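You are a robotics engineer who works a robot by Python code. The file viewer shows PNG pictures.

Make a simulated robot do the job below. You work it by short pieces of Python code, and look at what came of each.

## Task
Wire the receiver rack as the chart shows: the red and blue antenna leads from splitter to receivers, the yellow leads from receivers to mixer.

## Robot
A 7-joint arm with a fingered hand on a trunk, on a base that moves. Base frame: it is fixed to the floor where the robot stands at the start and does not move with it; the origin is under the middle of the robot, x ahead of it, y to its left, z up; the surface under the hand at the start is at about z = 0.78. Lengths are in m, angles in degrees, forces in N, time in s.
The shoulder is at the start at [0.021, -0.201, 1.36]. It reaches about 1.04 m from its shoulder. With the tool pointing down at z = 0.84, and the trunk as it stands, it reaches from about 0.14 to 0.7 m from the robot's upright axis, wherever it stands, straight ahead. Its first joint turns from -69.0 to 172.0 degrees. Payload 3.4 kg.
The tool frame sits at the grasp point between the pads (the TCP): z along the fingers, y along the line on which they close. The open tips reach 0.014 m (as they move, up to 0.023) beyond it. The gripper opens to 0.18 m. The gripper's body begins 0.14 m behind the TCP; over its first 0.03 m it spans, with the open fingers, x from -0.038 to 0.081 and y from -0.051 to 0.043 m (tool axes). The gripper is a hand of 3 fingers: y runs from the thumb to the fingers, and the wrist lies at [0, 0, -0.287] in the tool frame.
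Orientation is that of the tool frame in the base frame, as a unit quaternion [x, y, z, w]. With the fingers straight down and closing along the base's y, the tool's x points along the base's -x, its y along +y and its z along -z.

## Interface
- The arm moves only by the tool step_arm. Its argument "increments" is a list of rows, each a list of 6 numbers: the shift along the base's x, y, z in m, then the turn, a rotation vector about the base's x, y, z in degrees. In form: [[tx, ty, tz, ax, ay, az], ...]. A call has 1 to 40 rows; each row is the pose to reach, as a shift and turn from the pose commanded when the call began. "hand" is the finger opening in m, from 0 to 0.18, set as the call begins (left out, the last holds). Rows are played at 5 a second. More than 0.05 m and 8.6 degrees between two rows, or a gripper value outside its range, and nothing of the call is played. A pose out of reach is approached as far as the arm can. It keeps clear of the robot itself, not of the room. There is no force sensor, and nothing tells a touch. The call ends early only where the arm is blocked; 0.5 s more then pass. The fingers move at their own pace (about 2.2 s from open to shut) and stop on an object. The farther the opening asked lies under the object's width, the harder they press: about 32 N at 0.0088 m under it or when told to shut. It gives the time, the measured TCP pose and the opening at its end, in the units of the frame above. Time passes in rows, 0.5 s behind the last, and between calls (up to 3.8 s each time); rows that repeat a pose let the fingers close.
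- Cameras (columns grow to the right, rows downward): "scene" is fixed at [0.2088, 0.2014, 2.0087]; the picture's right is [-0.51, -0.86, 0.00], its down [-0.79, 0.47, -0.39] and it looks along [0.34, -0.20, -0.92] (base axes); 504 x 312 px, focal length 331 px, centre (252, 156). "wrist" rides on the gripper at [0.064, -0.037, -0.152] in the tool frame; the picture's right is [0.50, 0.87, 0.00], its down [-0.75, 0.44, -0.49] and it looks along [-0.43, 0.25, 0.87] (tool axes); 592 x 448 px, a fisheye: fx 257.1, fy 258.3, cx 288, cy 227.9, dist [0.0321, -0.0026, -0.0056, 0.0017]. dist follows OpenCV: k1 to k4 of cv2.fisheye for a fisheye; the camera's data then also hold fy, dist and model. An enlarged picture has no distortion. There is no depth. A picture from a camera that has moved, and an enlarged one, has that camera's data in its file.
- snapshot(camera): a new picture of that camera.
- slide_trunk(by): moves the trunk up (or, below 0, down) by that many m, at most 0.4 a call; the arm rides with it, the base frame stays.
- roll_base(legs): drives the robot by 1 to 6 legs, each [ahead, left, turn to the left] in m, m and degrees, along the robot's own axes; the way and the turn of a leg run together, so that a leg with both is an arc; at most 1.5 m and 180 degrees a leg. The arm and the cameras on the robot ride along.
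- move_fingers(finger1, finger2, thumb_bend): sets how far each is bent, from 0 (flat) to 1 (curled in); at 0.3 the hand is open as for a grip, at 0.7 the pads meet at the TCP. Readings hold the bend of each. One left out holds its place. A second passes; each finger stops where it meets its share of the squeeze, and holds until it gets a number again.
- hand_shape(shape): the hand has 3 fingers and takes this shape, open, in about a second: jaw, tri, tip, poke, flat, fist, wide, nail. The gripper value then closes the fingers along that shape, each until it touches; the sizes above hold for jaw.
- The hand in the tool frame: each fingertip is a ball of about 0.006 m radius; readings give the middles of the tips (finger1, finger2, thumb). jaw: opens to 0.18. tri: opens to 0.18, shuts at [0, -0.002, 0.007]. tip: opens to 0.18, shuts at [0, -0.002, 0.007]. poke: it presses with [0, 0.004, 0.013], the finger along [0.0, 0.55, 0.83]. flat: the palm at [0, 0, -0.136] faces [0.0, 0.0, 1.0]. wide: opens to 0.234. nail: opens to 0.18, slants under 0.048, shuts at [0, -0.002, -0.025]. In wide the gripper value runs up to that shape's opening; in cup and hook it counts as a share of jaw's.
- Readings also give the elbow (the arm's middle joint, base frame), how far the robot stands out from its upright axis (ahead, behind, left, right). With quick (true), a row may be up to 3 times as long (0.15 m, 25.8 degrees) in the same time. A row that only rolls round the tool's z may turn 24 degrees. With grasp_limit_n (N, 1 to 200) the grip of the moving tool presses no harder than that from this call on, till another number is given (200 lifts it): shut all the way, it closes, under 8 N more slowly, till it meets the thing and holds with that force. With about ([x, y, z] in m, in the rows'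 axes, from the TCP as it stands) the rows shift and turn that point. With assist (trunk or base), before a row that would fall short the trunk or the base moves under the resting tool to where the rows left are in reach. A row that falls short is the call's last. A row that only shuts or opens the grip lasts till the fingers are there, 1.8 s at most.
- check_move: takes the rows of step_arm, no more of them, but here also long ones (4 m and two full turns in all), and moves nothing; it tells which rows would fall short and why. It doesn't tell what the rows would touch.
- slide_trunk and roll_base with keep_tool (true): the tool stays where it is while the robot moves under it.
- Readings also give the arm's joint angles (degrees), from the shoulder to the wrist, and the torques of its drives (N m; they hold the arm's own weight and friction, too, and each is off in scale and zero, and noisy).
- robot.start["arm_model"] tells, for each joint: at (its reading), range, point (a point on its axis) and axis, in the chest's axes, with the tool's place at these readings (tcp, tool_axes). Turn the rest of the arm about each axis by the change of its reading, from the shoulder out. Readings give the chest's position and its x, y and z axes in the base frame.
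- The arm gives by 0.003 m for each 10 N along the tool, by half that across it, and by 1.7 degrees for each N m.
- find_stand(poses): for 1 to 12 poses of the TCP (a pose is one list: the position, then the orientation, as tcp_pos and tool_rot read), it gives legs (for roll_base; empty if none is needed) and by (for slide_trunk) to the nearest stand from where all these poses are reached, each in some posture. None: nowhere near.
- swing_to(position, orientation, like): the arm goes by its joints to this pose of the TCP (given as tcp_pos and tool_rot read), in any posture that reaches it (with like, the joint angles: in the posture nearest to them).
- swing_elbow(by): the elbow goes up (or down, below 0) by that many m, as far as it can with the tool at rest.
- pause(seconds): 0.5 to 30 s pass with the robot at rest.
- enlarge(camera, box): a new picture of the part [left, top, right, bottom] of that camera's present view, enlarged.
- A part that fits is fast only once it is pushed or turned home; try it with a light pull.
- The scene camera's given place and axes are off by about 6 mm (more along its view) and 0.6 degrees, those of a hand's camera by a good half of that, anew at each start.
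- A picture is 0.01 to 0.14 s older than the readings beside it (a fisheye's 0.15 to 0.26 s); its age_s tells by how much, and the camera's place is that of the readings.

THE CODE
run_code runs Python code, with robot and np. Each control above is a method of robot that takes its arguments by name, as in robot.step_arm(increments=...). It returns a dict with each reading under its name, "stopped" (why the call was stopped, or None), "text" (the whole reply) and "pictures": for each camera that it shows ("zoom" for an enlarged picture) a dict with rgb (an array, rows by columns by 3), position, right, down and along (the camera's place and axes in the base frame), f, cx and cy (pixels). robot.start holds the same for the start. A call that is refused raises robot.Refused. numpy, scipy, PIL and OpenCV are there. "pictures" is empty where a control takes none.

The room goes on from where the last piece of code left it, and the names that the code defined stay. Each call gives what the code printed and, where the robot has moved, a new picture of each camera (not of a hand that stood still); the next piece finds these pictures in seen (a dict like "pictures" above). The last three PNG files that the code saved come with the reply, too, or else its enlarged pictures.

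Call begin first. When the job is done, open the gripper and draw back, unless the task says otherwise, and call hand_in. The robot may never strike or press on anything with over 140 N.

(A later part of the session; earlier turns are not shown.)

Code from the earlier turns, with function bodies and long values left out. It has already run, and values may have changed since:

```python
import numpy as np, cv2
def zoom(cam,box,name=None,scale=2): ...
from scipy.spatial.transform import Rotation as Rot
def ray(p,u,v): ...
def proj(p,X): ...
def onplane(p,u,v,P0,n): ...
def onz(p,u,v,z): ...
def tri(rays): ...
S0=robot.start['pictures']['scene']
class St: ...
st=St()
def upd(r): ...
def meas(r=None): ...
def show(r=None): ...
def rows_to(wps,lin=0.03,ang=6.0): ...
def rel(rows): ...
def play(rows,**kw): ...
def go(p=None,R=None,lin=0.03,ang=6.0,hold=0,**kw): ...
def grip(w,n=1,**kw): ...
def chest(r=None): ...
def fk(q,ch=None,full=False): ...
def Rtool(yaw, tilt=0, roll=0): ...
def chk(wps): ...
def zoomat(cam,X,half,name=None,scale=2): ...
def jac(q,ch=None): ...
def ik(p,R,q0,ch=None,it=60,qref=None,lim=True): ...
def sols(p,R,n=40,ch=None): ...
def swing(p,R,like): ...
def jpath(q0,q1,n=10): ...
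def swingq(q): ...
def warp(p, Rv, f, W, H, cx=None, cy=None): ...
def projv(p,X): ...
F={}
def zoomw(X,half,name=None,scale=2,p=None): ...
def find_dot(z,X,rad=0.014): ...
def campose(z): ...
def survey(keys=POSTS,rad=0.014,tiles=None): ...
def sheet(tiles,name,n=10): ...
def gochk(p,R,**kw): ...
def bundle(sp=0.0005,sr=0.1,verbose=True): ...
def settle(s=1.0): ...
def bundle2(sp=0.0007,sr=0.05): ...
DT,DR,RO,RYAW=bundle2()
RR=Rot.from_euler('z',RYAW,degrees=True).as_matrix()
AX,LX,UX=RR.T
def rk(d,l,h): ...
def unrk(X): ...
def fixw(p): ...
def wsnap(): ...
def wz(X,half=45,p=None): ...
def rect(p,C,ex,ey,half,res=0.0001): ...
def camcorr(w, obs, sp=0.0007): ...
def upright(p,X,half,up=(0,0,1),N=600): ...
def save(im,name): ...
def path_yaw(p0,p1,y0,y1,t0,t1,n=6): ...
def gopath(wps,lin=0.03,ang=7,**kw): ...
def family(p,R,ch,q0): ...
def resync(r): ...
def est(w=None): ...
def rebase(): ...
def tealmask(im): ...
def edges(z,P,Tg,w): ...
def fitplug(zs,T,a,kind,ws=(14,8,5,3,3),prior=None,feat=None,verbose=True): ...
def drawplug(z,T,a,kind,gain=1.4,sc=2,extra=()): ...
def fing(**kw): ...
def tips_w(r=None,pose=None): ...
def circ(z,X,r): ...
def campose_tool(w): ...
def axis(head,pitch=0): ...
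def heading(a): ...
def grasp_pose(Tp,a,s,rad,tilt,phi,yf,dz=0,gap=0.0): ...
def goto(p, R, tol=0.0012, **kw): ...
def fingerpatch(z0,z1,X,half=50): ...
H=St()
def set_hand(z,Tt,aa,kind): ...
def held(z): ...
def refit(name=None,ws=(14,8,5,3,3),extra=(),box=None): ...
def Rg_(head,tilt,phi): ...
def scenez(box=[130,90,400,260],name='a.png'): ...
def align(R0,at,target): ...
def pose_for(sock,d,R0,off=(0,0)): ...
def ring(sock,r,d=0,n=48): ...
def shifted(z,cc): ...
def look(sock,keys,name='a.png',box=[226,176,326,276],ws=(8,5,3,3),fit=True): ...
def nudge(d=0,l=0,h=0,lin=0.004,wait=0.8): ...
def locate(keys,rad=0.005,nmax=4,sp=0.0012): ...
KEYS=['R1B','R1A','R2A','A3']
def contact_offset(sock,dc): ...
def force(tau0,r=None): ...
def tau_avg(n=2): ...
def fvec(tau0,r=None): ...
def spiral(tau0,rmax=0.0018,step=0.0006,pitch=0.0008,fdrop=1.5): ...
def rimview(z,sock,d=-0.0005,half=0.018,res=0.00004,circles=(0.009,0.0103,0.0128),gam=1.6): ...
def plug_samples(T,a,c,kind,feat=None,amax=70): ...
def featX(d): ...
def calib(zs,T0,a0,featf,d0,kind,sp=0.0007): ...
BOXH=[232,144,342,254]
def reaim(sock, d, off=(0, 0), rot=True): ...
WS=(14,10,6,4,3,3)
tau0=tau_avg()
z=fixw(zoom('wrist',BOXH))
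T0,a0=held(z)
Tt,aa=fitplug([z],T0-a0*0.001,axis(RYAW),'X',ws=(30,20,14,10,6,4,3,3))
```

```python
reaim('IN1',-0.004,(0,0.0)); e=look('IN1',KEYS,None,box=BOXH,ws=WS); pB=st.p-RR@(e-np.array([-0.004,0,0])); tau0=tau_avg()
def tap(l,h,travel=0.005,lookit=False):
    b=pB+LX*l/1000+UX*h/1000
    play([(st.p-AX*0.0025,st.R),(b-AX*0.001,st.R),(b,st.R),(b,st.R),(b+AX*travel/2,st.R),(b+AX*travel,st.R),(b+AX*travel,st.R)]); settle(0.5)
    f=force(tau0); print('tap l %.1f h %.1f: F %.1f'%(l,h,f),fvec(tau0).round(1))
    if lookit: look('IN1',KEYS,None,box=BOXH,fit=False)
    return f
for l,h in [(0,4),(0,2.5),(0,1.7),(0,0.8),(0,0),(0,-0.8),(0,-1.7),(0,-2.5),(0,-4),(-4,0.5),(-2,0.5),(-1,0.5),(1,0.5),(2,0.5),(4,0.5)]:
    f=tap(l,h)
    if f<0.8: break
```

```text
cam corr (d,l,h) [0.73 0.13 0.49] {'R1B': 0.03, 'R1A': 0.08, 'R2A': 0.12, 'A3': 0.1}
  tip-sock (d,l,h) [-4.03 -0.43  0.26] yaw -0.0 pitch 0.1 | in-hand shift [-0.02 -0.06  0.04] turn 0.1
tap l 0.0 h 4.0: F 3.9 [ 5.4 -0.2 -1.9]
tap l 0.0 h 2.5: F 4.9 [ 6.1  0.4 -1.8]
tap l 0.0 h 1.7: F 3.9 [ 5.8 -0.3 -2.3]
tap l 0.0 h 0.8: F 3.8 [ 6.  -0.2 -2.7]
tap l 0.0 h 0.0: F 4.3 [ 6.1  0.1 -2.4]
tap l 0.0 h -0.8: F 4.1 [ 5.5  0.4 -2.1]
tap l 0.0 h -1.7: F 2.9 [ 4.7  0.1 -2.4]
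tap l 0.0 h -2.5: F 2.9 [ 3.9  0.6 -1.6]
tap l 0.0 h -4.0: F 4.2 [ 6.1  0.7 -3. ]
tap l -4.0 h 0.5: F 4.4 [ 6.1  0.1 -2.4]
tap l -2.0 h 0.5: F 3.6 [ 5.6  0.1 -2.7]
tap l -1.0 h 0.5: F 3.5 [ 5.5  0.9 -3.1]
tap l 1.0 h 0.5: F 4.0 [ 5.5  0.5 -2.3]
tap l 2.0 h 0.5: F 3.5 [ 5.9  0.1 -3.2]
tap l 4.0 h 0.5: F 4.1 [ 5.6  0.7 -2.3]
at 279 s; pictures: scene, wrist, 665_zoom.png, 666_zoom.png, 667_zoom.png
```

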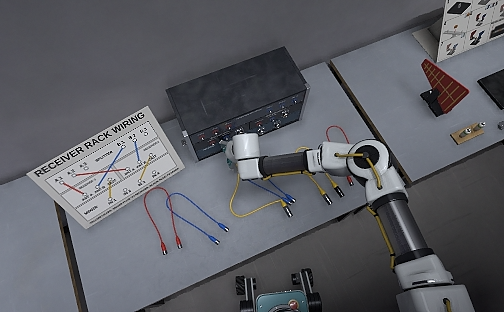

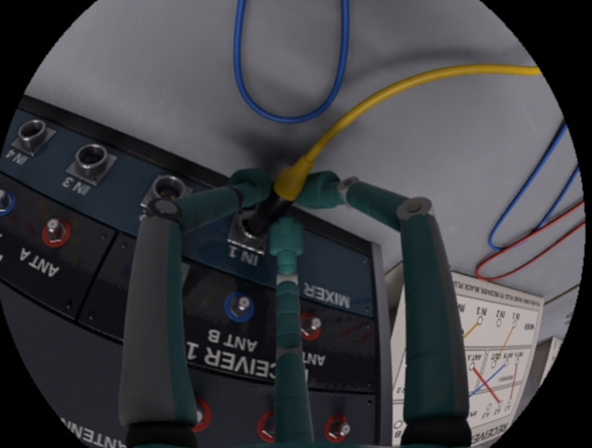

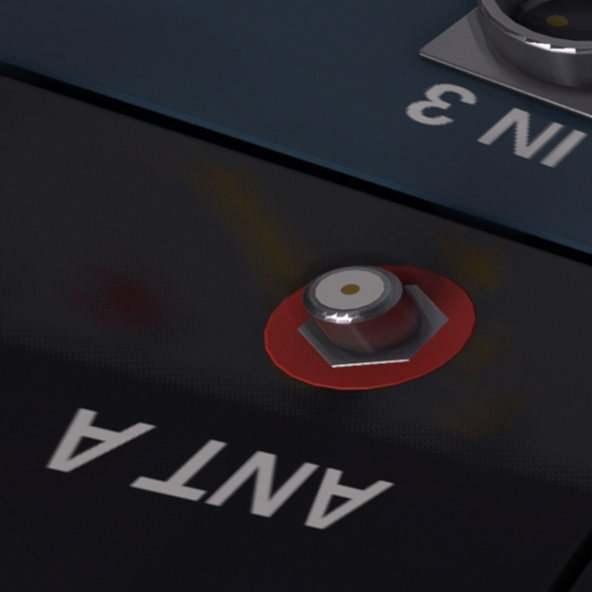

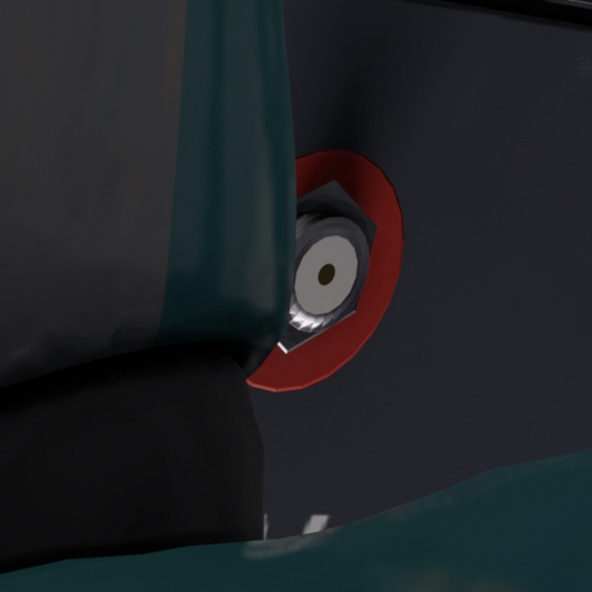

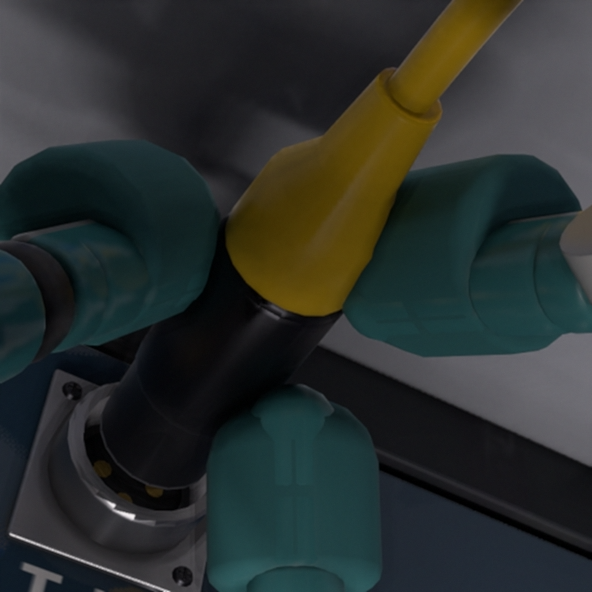

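```python
go(st.p-AX*0.005); go(pB-AX*0.002); settle()
RB=st.R; tipB=pB+RB.apply(H.Tt)
def rollpose(ang,d=0,l=0,h=0):
    R=Rot.from_rotvec(AX*np.radians(ang))*RB
    return tipB+AX*d+LX*l+UX*h-R.apply(H.Tt),R
res_roll=[]
for ang in [8,16,24,-8,-16,-24]:
    go(st.p-AX*0.004); go(*rollpose(ang,-0.001,0,0.0005),ang=3); settle(0.8)
    e=look('IN1',KEYS+['R2B','A2'],None,box=BOXH,ws=WS)
    nudge(-0.004-e[0],-e[1],0.0005-e[2]); tau0=tau_avg(1)
    nudge(0.005,lin=0.0025); f=force(tau0); print('ROLL',ang,'F %.1f'%f); res_roll.append((ang,f))
    if f<1.2: break
```

```text
cam corr (d,l,h) [0.54 0.07 1.4 ] {'R1B': 0.06, 'R1A': 0.13, 'R2A': 0.21}
  tip-sock (d,l,h) [-4.06 -0.24 -0.76] yaw -0.7 pitch 0.1 | in-hand shift [ 0.38 -0.27 -0.27] turn 0.5
ROLL 8 F 2.9
  cam corr (d,l,h) [0.27 0.04 0.16] {'R1B': 0.09, 'R1A': 0.17, 'R2A': 0.22, 'A3': 0.13}
  tip-sock (d,l,h) [-4.24 -0.17 -0.62] yaw -1.0 pitch 0.1 | in-hand shift [ 0.95  0.39 -0.66] turn 0.3
ROLL 16 F 3.2
  cam corr (d,l,h) [ 0.7  -1.55  0.33] {'R1A': 0.07, 'R2A': 0.12, 'A2': 0.05}
  tip-sock (d,l,h) [-5.47 -0.5  -1.05] yaw -0.4 pitch -0.7 | in-hand shift [-0.3   0.14 -0.35] turn 0.8
ROLL 24 F 1.8
  cam corr (d,l,h) [ 1.24 -0.16  0.59] {'R1B': 0.02, 'R1A': 0.05, 'R2A': 0.09}
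  tip-sock (d,l,h) [-6.7   0.65  1.56] yaw -0.9 pitch -0.3 | in-hand shift [-0.9  -0.28  1.19] turn 0.3
ROLL -8 F 3.2
  cam corr (d,l,h) [1.28 1.52 0.99] {'R1B': 0.01, 'R2A': 0.03}
  tip-sock (d,l,h) [-5.32  1.6   0.23] yaw -1.1 pitch 0.0 | in-hand shift [ 0.27 -0.08 -0.23] turn 0.2
ROLL -16 F 3.8
  cam corr (d,l,h) [1.6  0.39 0.62] {'R1B': 0.05, 'R1A': 0.1, 'R2A': 0.09, 'A3': 0.03}
  tip-sock (d,l,h) [-4.89  2.46  0.03] yaw -1.2 pitch 0.2 | in-hand shift [ 0.59 -0.19 -0.46] turn 0.2
ROLL -24 F 2.6
at 321 s; pictures: scene, wrist, 781_zoom.png, 782_zoom.png, 783_zoom.png
```

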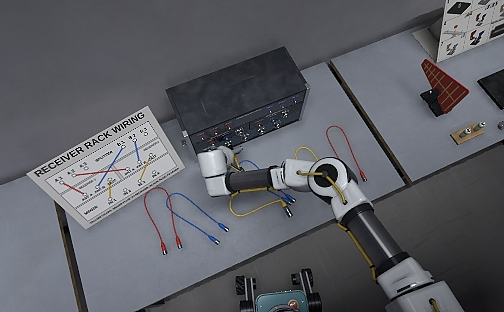

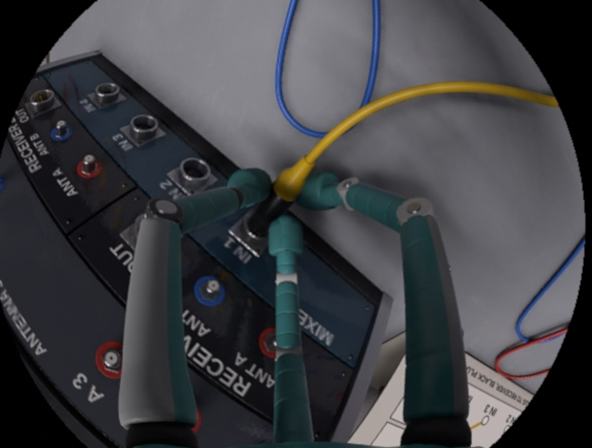

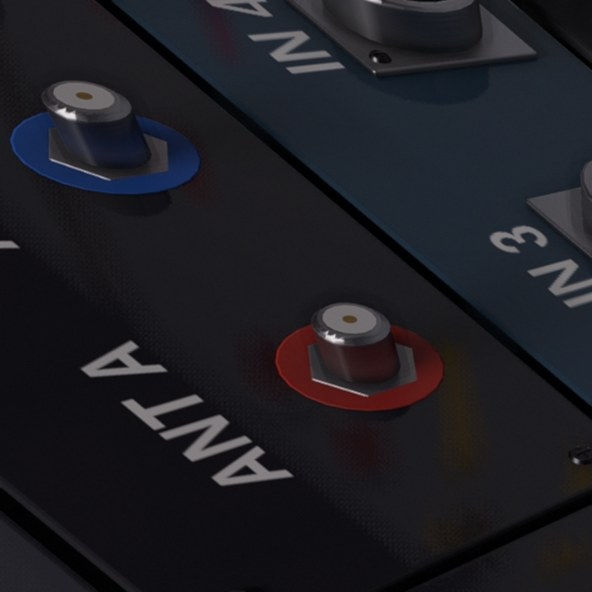

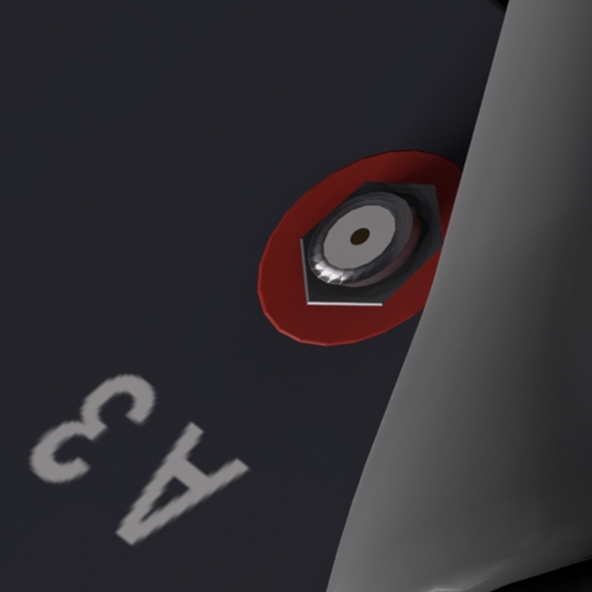

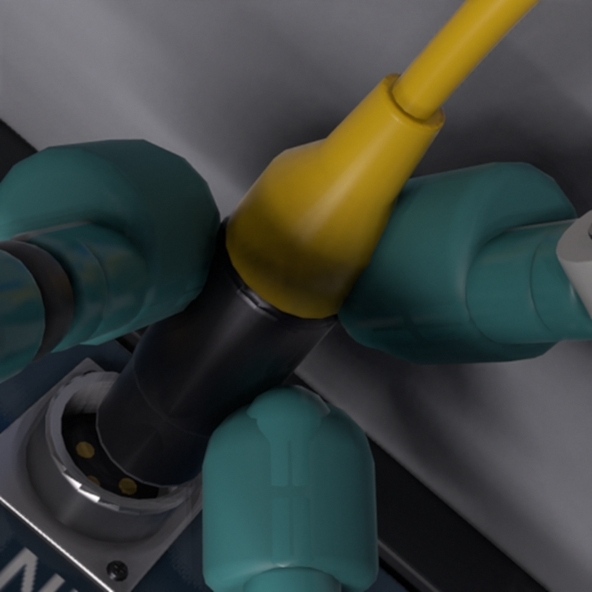

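```python
zoomat('scene',F['IN1'],24,'a.png',3)
e=look('IN1',KEYS+['R2B','A2'],'b.png',box=BOXH,fit=False); save(rimview(H.z,'IN1'),'c.png')
```

```text
cam corr (d,l,h) [0.75 1.7  0.72] {'R1B': 0.03, 'R2A': 0.04, 'A3': 0.04}
  tip-sock (d,l,h) [-0.1  -0.97 -0.04] yaw -1.4 pitch 0.1 | in-hand shift [0. 0. 0.] turn 0.0
at 321 s; pictures: a.png, b.png, c.png
```

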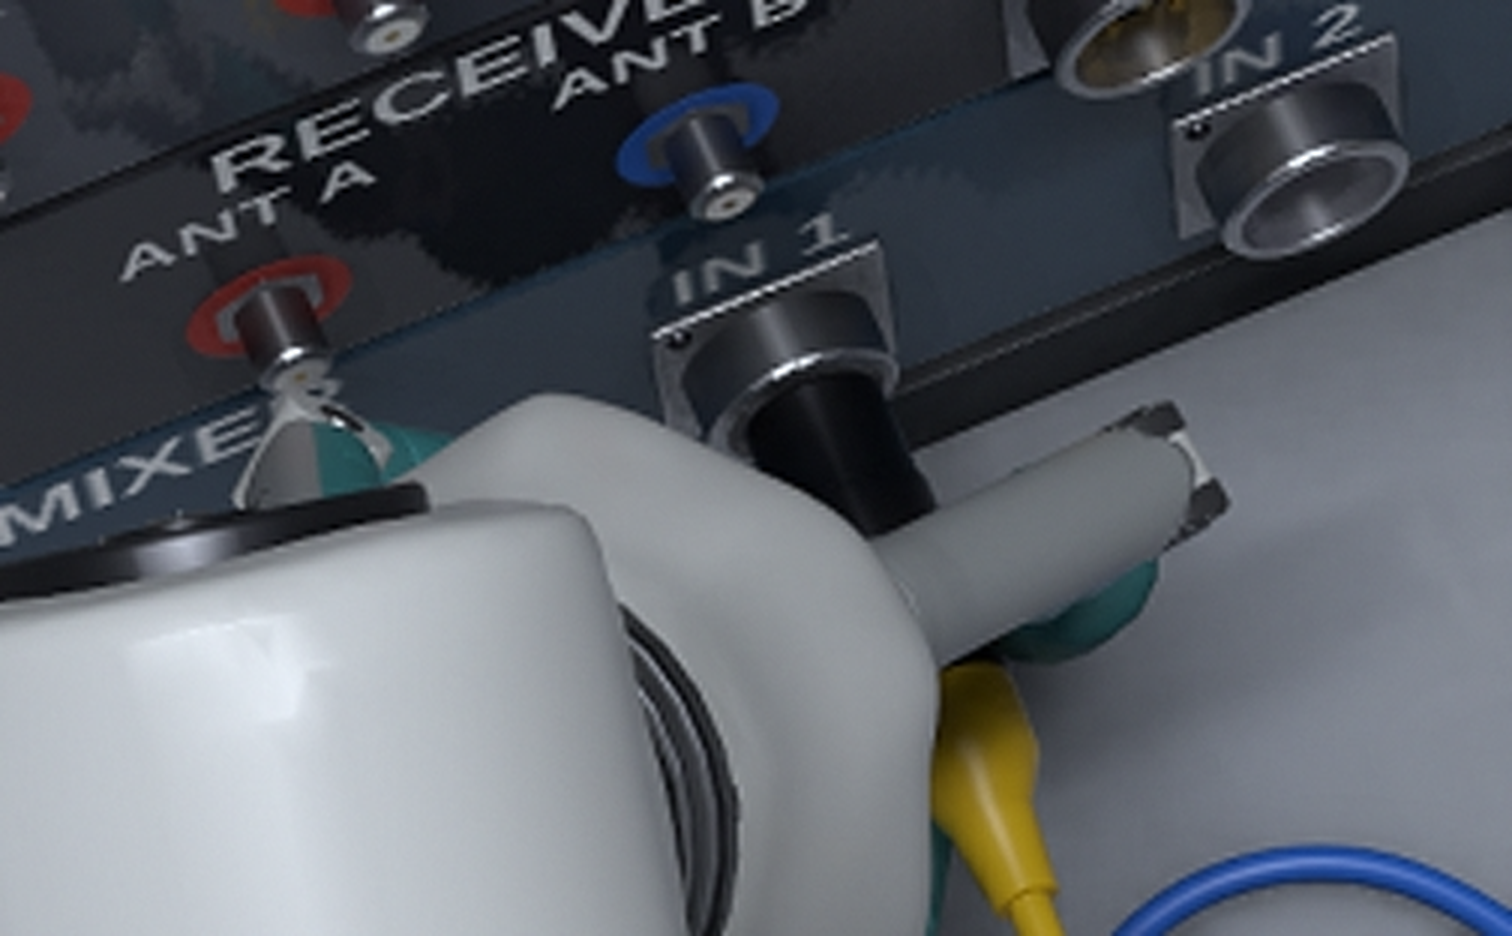

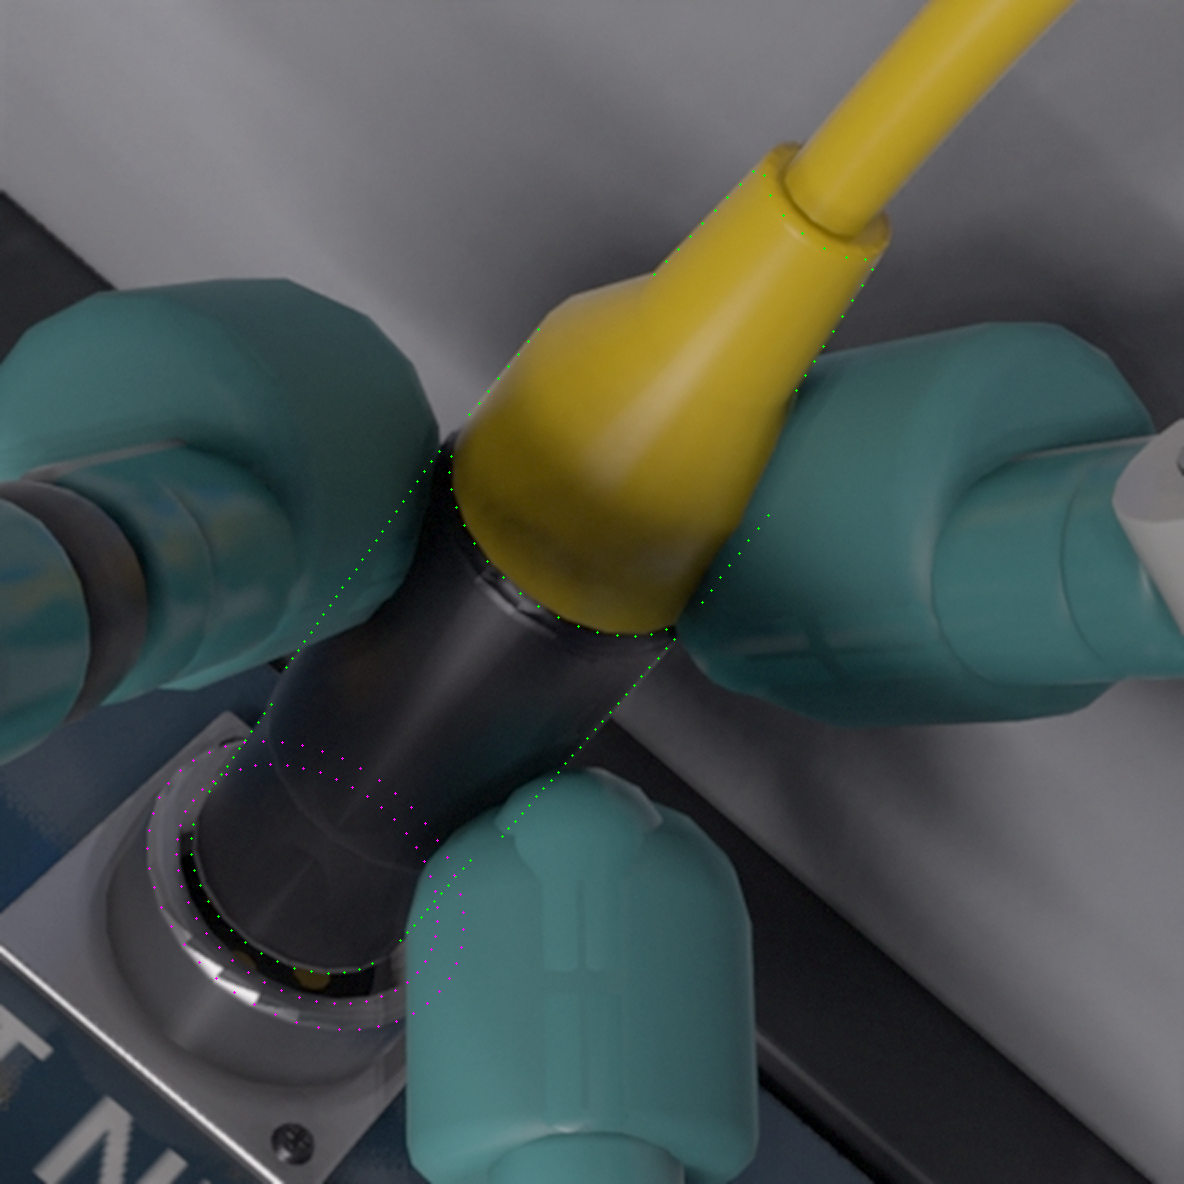

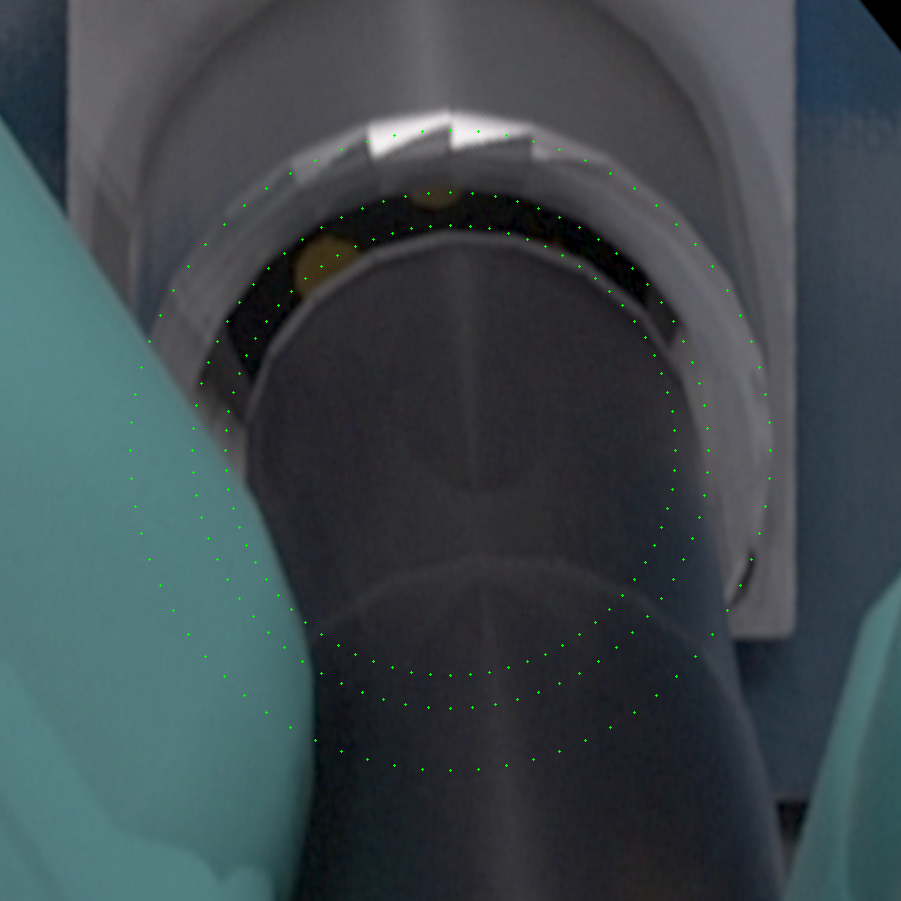

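```python
go(st.p-AX*0.008); go(*rollpose(0,-0.006),ang=3); settle()
e=look('IN1',KEYS,None,box=BOXH,ws=WS)
def turn_about_tip(rv,shift=(0,0,0),**kw):
    dR=Rot.from_rotvec(np.radians(1)*np.array(rv)); tip=st.p+st.R.apply(H.Tt); R=dR*st.R
    return go(tip+RR@np.array(shift)-R.apply(H.Tt),R,**kw)
turn_about_tip(-LX*14,ang=3); settle()
KEYS=['R1B','R1A','R2A','A3','A2']
e=look('IN1',KEYS,None,box=BOXH,ws=WS)
nudge(-0.005-e[0],-e[1],0.003-e[2]); e=look('IN1',KEYS,None,box=BOXH,ws=WS); tau0=tau_avg()
for i in range(6):
    nudge(0.0015,lin=0.002); f=force(tau0); print(i,'F %.1f'%f,fvec(tau0).round(1))
    e=look('IN1',KEYS,'a.png',box=BOXH,fit=False)
    if f>2.5: break
```

```text
cam corr (d,l,h) [ 0.3  -1.16  0.96] {'R1B': 0.05, 'R1A': 0.09, 'R2A': 0.18, 'A3': 0.13}
  tip-sock (d,l,h) [-10.86  -0.21   0.28] yaw -1.0 pitch -0.3 | in-hand shift [-0.68 -0.12  0.55] turn 0.2
  cam corr (d,l,h) [-0.3   0.16  0.28] {'R1B': 0.04, 'R1A': 0.11, 'R2A': 0.21, 'A2': 0.11}
  tip-sock (d,l,h) [-12.15  -0.89  -0.1 ] yaw -1.1 pitch 12.8 | in-hand shift [-1.14 -0.23  0.37] turn 0.7
  cam corr (d,l,h) [-0.12  0.3   0.95] {'R1B': 0.12, 'R1A': 0.15, 'R2A': 0.22, 'A3': 0.29}
  tip-sock (d,l,h) [-5.22 -0.11  3.07] yaw -1.1 pitch 12.8 | in-hand shift [ 0.11  0.03 -0.01] turn 0.1
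0 F -0.1 [ 0.8 -0.  -0.7]
  cam corr (d,l,h) [-0.04 -0.99 -0.55] {'R1B': 0.07, 'R1A': 0.13, 'R2A': 0.08, 'A3': 0.24}
  tip-sock (d,l,h) [-3.63  0.36  2.89] yaw -1.0 pitch 12.9 | in-hand shift [0. 0. 0.] turn 0.0
1 F 2.2 [1.7 0.1 0.4]
  cam corr (d,l,h) [ 0.33 -0.46  1.54] {'R1B': 0.11, 'R1A': 0.07, 'R2A': 0.05, 'A3': 0.17}
  tip-sock (d,l,h) [-2.8  -0.25  2.65] yaw -1.1 pitch 12.7 | in-hand shift [0. 0. 0.] turn 0.0
2 F 5.0 [ 5.4  0.4 -0.4]
  cam corr (d,l,h) [ 0.35 -0.47  1.46] {'R1B': 0.13, 'R1A': 0.07, 'R2A': 0.04, 'A3': 0.18}
  tip-sock (d,l,h) [-2.36 -0.28  2.35] yaw -1.2 pitch 12.7 | in-hand shift [0. 0. 0.] turn 0.0
at 334 s; pictures: scene, wrist, a.png
```

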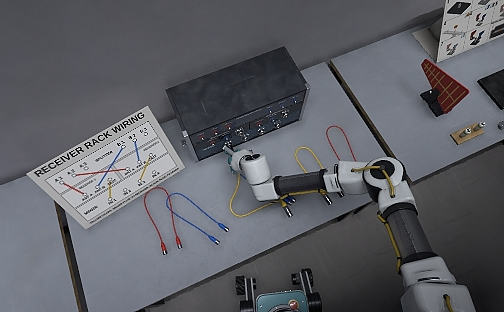

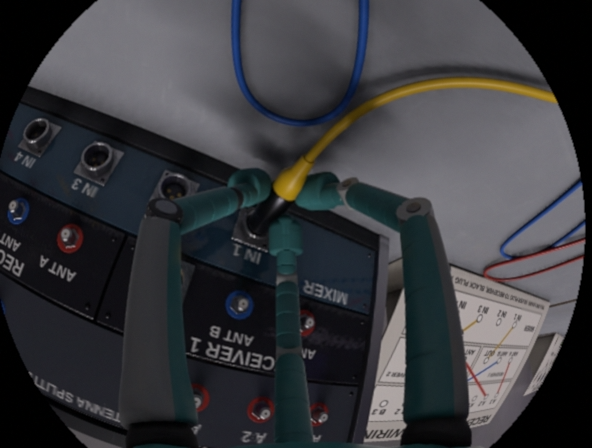

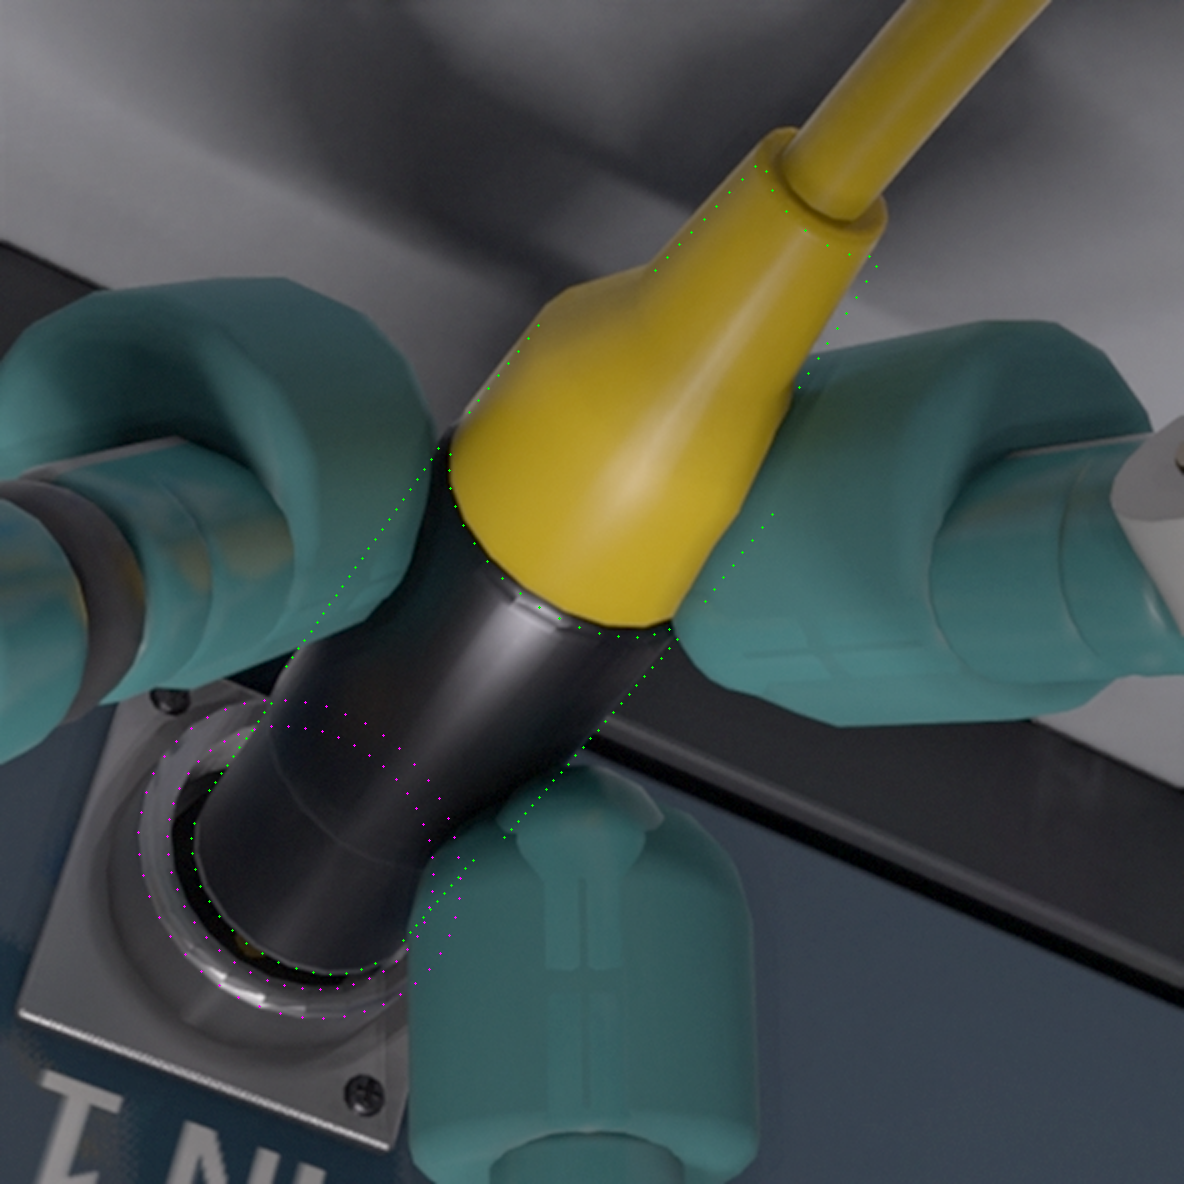

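```python
go(st.p-AX*0.02,lin=0.005); 
pv=np.array([0.6,0.02,0.93]); Rv=Rot.from_euler('z',30,degrees=True)*Rot.from_rotvec(-LX*np.radians(50))*RB
gopath([(st.p-AX*0.03+[0,0,0.02],st.R),(pv,Rv)],lin=0.015,ang=5); settle(); show()
z,Tt,aa=refit(ws=WS,box=BOXH)
zs_=zoomat('scene',Tt,20,'a.png',3); print(aa,(S0['position']-Tt)/np.linalg.norm(S0['position']-Tt))
```

```text
t 339.9 pos [0.5992 0.021  0.9306] dp [-0.8  1.   0.6] drot [ 0.35  0.35 -0.05] gap 0.0131 stop None 
  q [41.8, 35.7, -84.4, 93.4, -46.0, -8.6, 10.3] tau [16.31, 1.82, 6.01, 6.91, -0.19, -0.13, 0.03]
fit tip [0.6379 0.0266 0.9519] head 20.6 pitch 48.2 n 89 med 0.24 sd [0.29 0.2  0.1  0.04 0.08]
  in tool: tip [-32.8 -11.9  27.9] axis [-0.921 -0.044  0.386] moved [-0.9 -0.2  2.4] turned 1.1
[0.6239 0.2342 0.7456] [-0.3719  0.1515  0.9158]
at 340 s; pictures: scene, wrist, a.png
```

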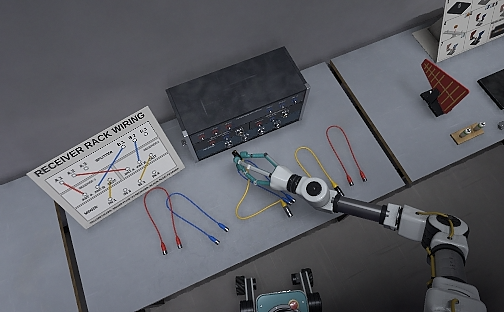

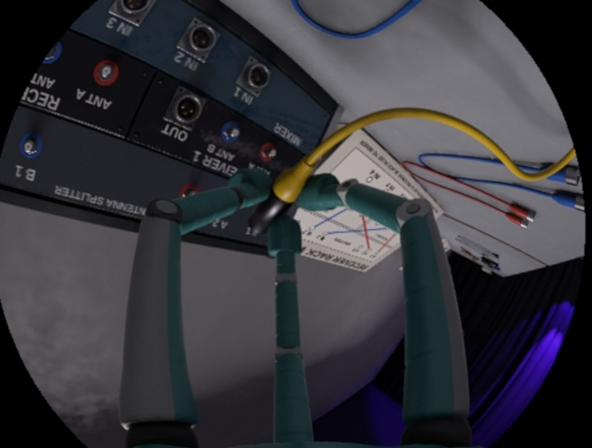

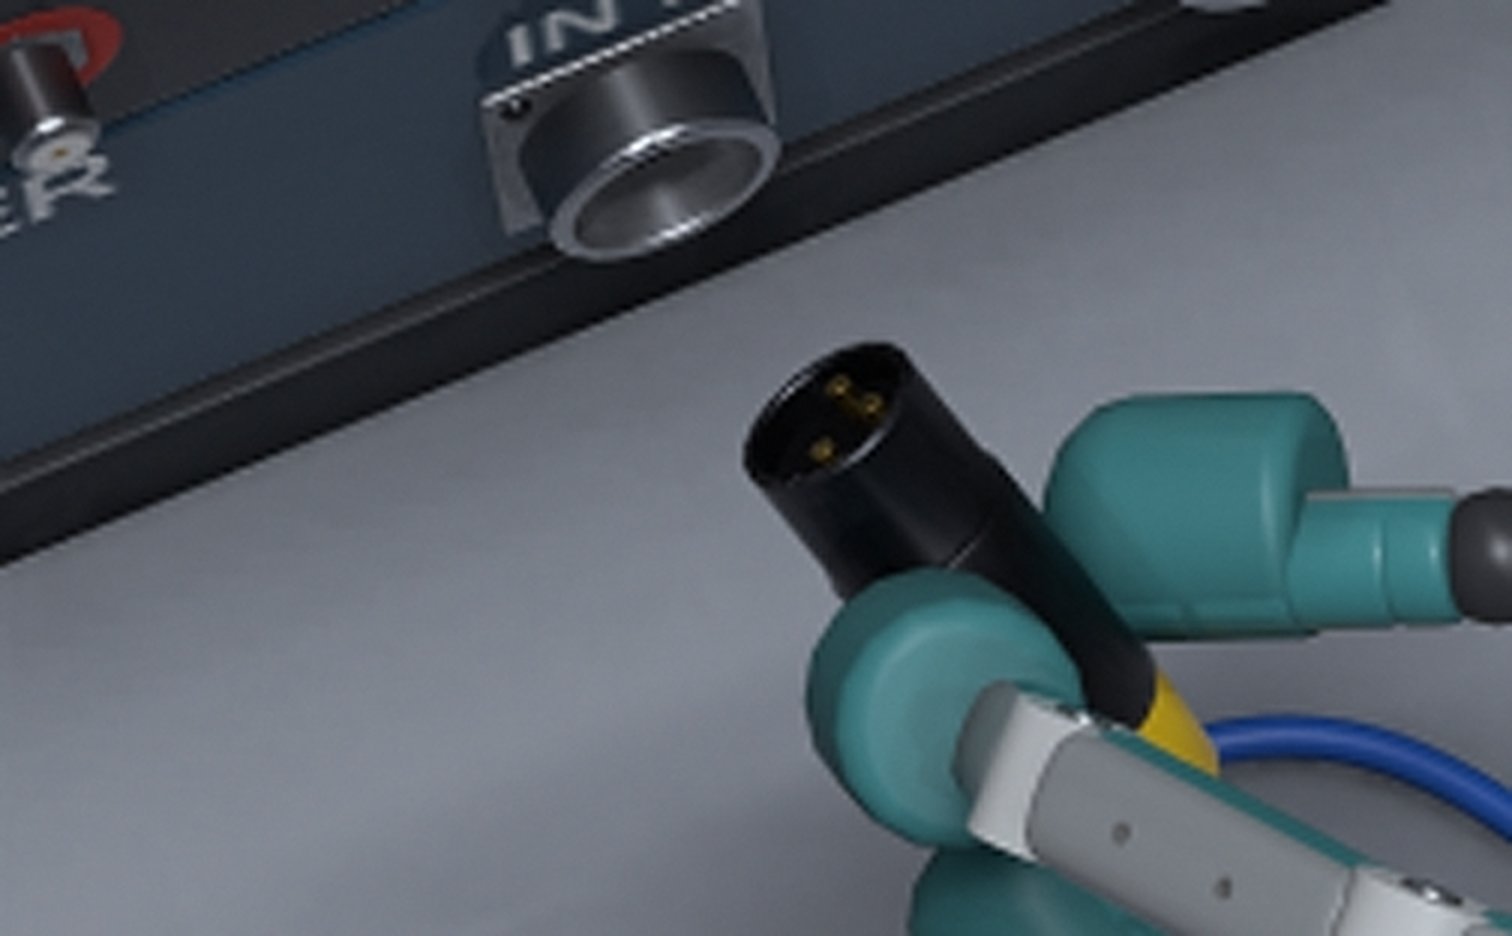

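```python
f3=lambda u:(np.array(u)+.5)/3-.5
dRv=Rv*RB.inv(); lv=dRv.apply(LX); uv=dRv.apply(UX)
Pc=onplane(zs_,*f3((826,415)),Tt,aa)
for u in [(840,385),(872,405),(822,449)]:
    for rec in (0,0.001):
        X=onplane(zs_,*f3(u),Tt-aa*rec,aa)-Pc; print(u,rec,'l %.1f h %.1f ang(from top, + to right) %.0f'%(X@lv*1000,X@uv*1000,np.degrees(np.arctan2(-X@lv,X@uv))))
```

```text
(840, 385) 0 l -3.6 h -1.6 ang(from top, + to right) 114
(840, 385) 0.001 l -4.2 h -3.3 ang(from top, + to right) 128
(872, 405) 0 l -2.2 h 5.1 ang(from top, + to right) 23
(872, 405) 0.001 l -2.8 h 3.5 ang(from top, + to right) 39
(822, 449) 0 l 3.7 h 3.4 ang(from top, + to right) -47
(822, 449) 0.001 l 3.1 h 1.8 ang(from top, + to right) -60
at 340 s; pictures: none, as the robot has not moved
```

```python
R0=Rot.from_rotvec(AX*np.radians(-33))*RB
p1,R1=pose_for('IN1',-0.015,R0)
gopath([(p1-AX*0.03+[0,0,0.02],R1),(p1,R1)],lin=0.015,ang=5); settle(); show()
KEYS=['R1B','R2A','A3','R1A','R2B']
e=look('IN1',KEYS,None,box=BOXH,ws=(20,)+WS); reaim('IN1',-0.006,(0,0.0005))
e=look('IN1',KEYS,None,box=BOXH,ws=WS); reaim('IN1',-0.004,(0,0.0005),rot=False)
e=look('IN1',KEYS,None,box=BOXH,fit=False); tau0=tau_avg()
for i in range(4):
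    nudge(0.0015,-e[1]*0.5,(0.0005-e[2])*0.5,lin=0.002); f=force(tau0); print(i,'F %.1f'%f,fvec(tau0).round(1))
    e=look('IN1',KEYS,'a.png',box=BOXH,fit=False)
    if f>3: break
save(rimview(H.z,'IN1'),'b.png')
```

```text
t 345.6 pos [0.6653 0.0286 0.832 ] dp [0.0437 1.0358 0.3867] drot [-0.09  0.09  0.01] gap 0.0124 stop None 
  q [72.2, -14.1, -119.3, 63.0, 51.5, -77.1, -21.0] tau [20.58, -3.58, 5.53, -0.5, -1.12, -0.33, 0.08]
  cam corr (d,l,h) [0.81 2.48 0.26] {'R1B': 0.02, 'R2A': 0.07, 'A3': 0.07, 'R1A': 0.03}
  tip-sock (d,l,h) [-12.55   1.05  -3.14] yaw -0.4 pitch -3.6 | in-hand shift [ 1.83 -0.35 -4.21] turn 3.5
  cam corr (d,l,h) [ 0.91  1.45 -0.5 ] {'R1B': 0.01, 'R2A': 0.09, 'A3': 0.07, 'R1A': 0.04}
  tip-sock (d,l,h) [-7.82  0.29  0.9 ] yaw -0.3 pitch -0.2 | in-hand shift [-0.8   0.13  0.65] turn 0.2
  cam corr (d,l,h) [1.23 1.52 0.76] {'R1B': 0.02, 'R2A': 0.08, 'A3': 0.06, 'R1A': 0.05}
  tip-sock (d,l,h) [-3.88 -0.18  0.3 ] yaw -0.3 pitch -0.3 | in-hand shift [0. 0. 0.] turn 0.0
0 F 0.2 [ 0.3 -0.1 -0.1]
  cam corr (d,l,h) [ 0.57  1.68 -0.36] {'R1B': 0.02, 'R2A': 0.07, 'A3': 0.05, 'R1A': 0.05}
  tip-sock (d,l,h) [-2.27  0.14  0.13] yaw -0.2 pitch -0.2 | in-hand shift [0. 0. 0.] turn 0.0
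1 F -0.0 [ 0.2 -0.3 -0.1]
  cam corr (d,l,h) [1.23 1.27 0.49] {'R1B': 0.03, 'R2A': 0.02, 'A3': 0.07, 'R1A': 0.02}
  tip-sock (d,l,h) [-1.12  0.4  -0.18] yaw -0.2 pitch -0.3 | in-hand shift [0. 0. 0.] turn 0.0
2 F 2.0 [ 2.3  0.4 -0.7]
  cam corr (d,l,h) [1.13 1.43 1.06] {'R1B': 0.03, 'R2A': 0.13, 'A3': 0.09, 'R1A': 0.08}
  tip-sock (d,l,h) [ 0.27 -0.02  0.28] yaw -0.3 pitch -0.3 | in-hand shift [0. 0. 0.] turn 0.0
3 F 0.5 [ 0.9 -0.9  0.1]
  cam corr (d,l,h) [1.42 2.44 1.41] {'R1B': 0.04, 'R2A': 0.07, 'A3': 0.02, 'R1A': 0.05}
  tip-sock (d,l,h) [2.07 0.48 1.13] yaw -0.3 pitch -0.3 | in-hand shift [0. 0. 0.] turn 0.0
at 355 s; pictures: scene, wrist, a.png, b.png
```

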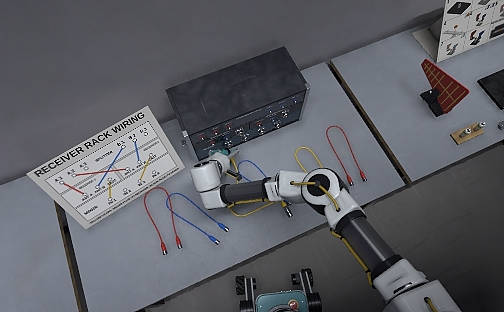

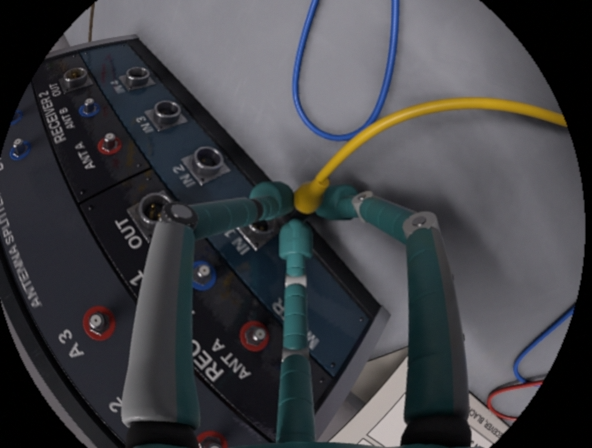

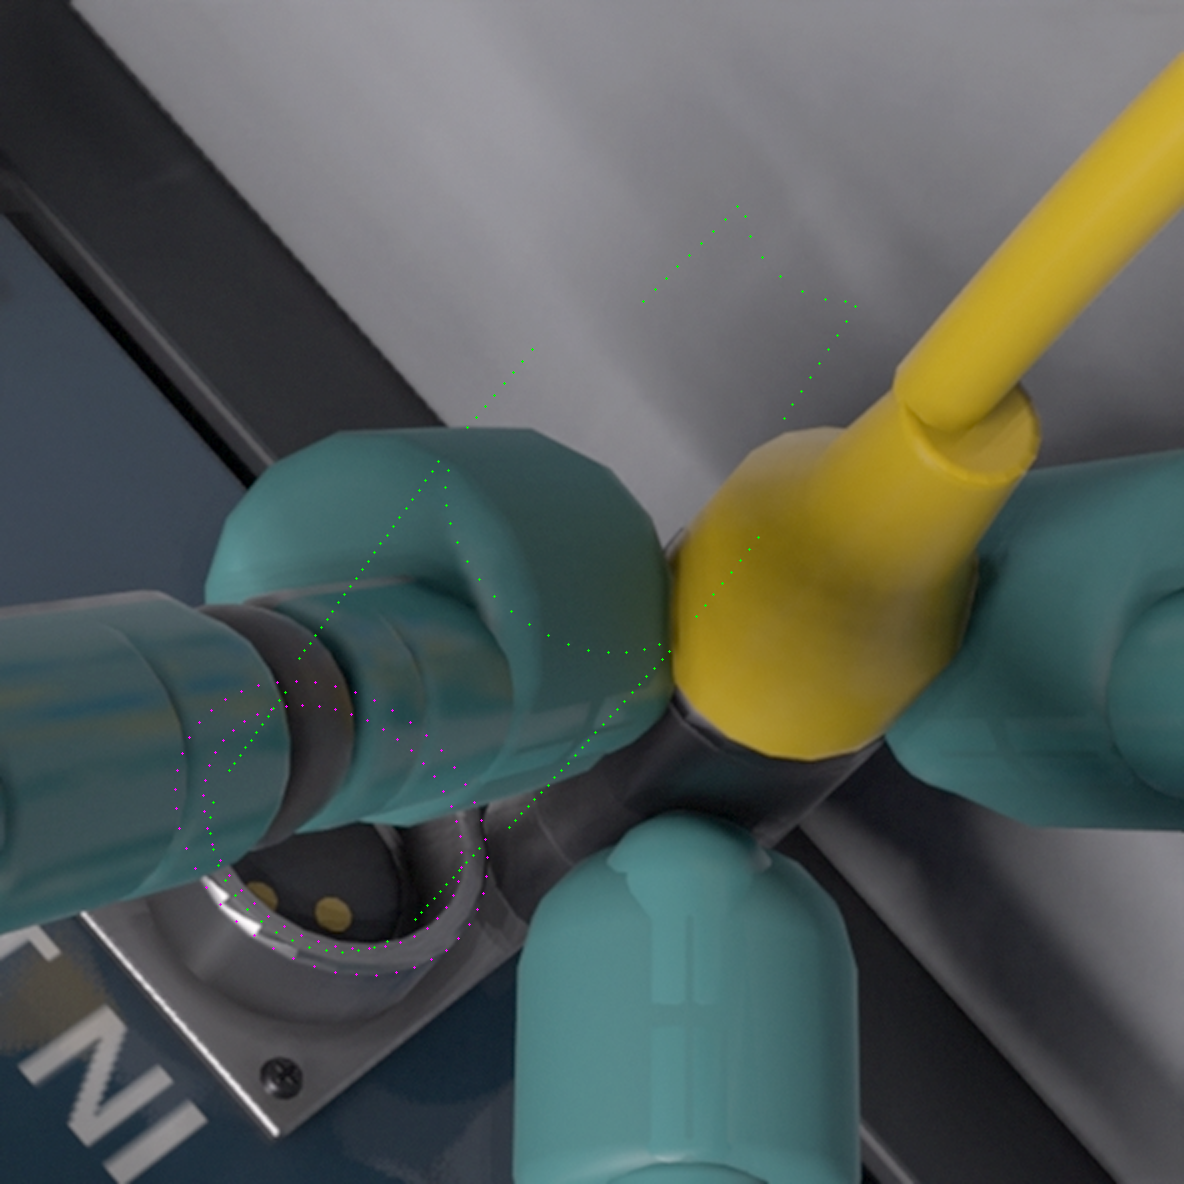

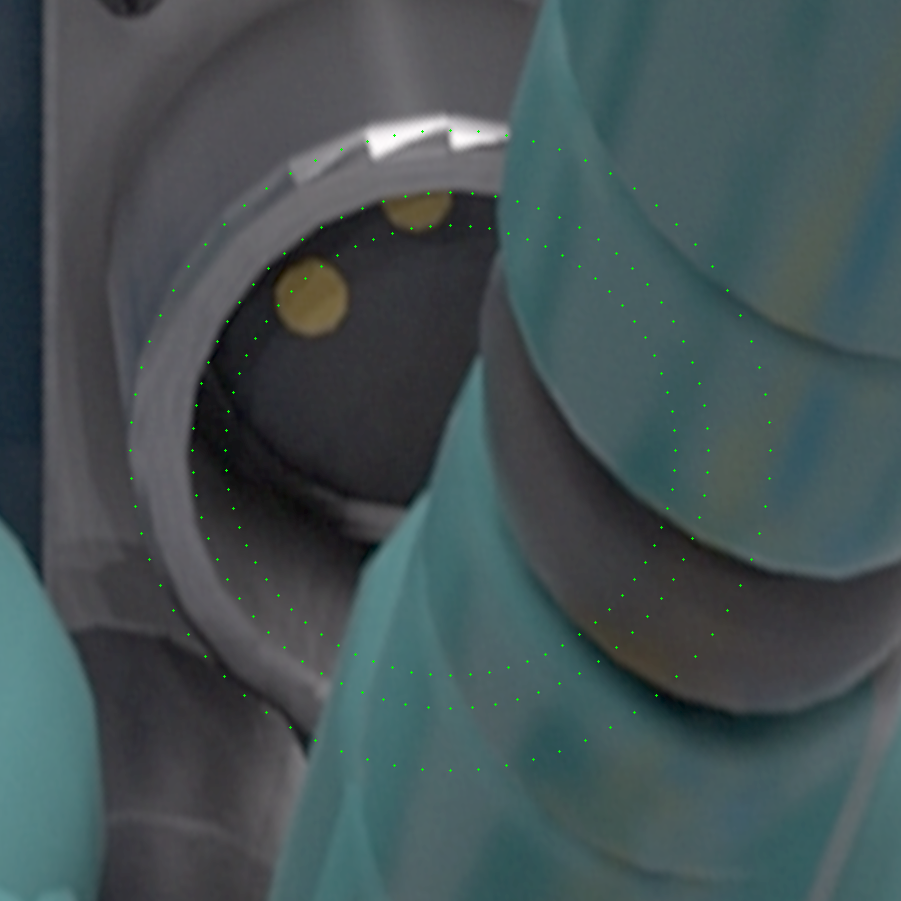

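```python
print(st.r['fingertips'],st.r['bend'],st.r['finger_gap'],fvec(tau0))
z=fixw(zoom('wrist',[240,140,360,260]))
def init_from_px(z,tail,front,sfront,dist,L):
    # tail: pixel of the tail end; front: pixel of an axis point at s=sfront ; dist guess for tail
    o,d1=ray(z,*tail); o,d2=ray(z,*front); A=o+d1*dist; l=L-sfront
    b=d2@(A-o); disc=b*b-(dist**2-l*l); t=b+np.sqrt(max(disc,0)); B=o+d2*t; a=(B-A)/np.linalg.norm(B-A); return A+a*L,a
save(cv2.resize(z['rgb'],None,fx=2,fy=2),'a.png'); zoomat('scene',F['IN1']-AX*0.04,30,'b.png',3);
```

```text
[[0.0097, 0.019, 0.0084], [-0.0125, 0.0094, 0.0074], [0.0004, -0.0053, 0.0066]] [0.64, 0.66, 0.7] 0.0113 [ 0.8689 -0.8901  0.0719]
at 355 s; pictures: a.png, b.png
```

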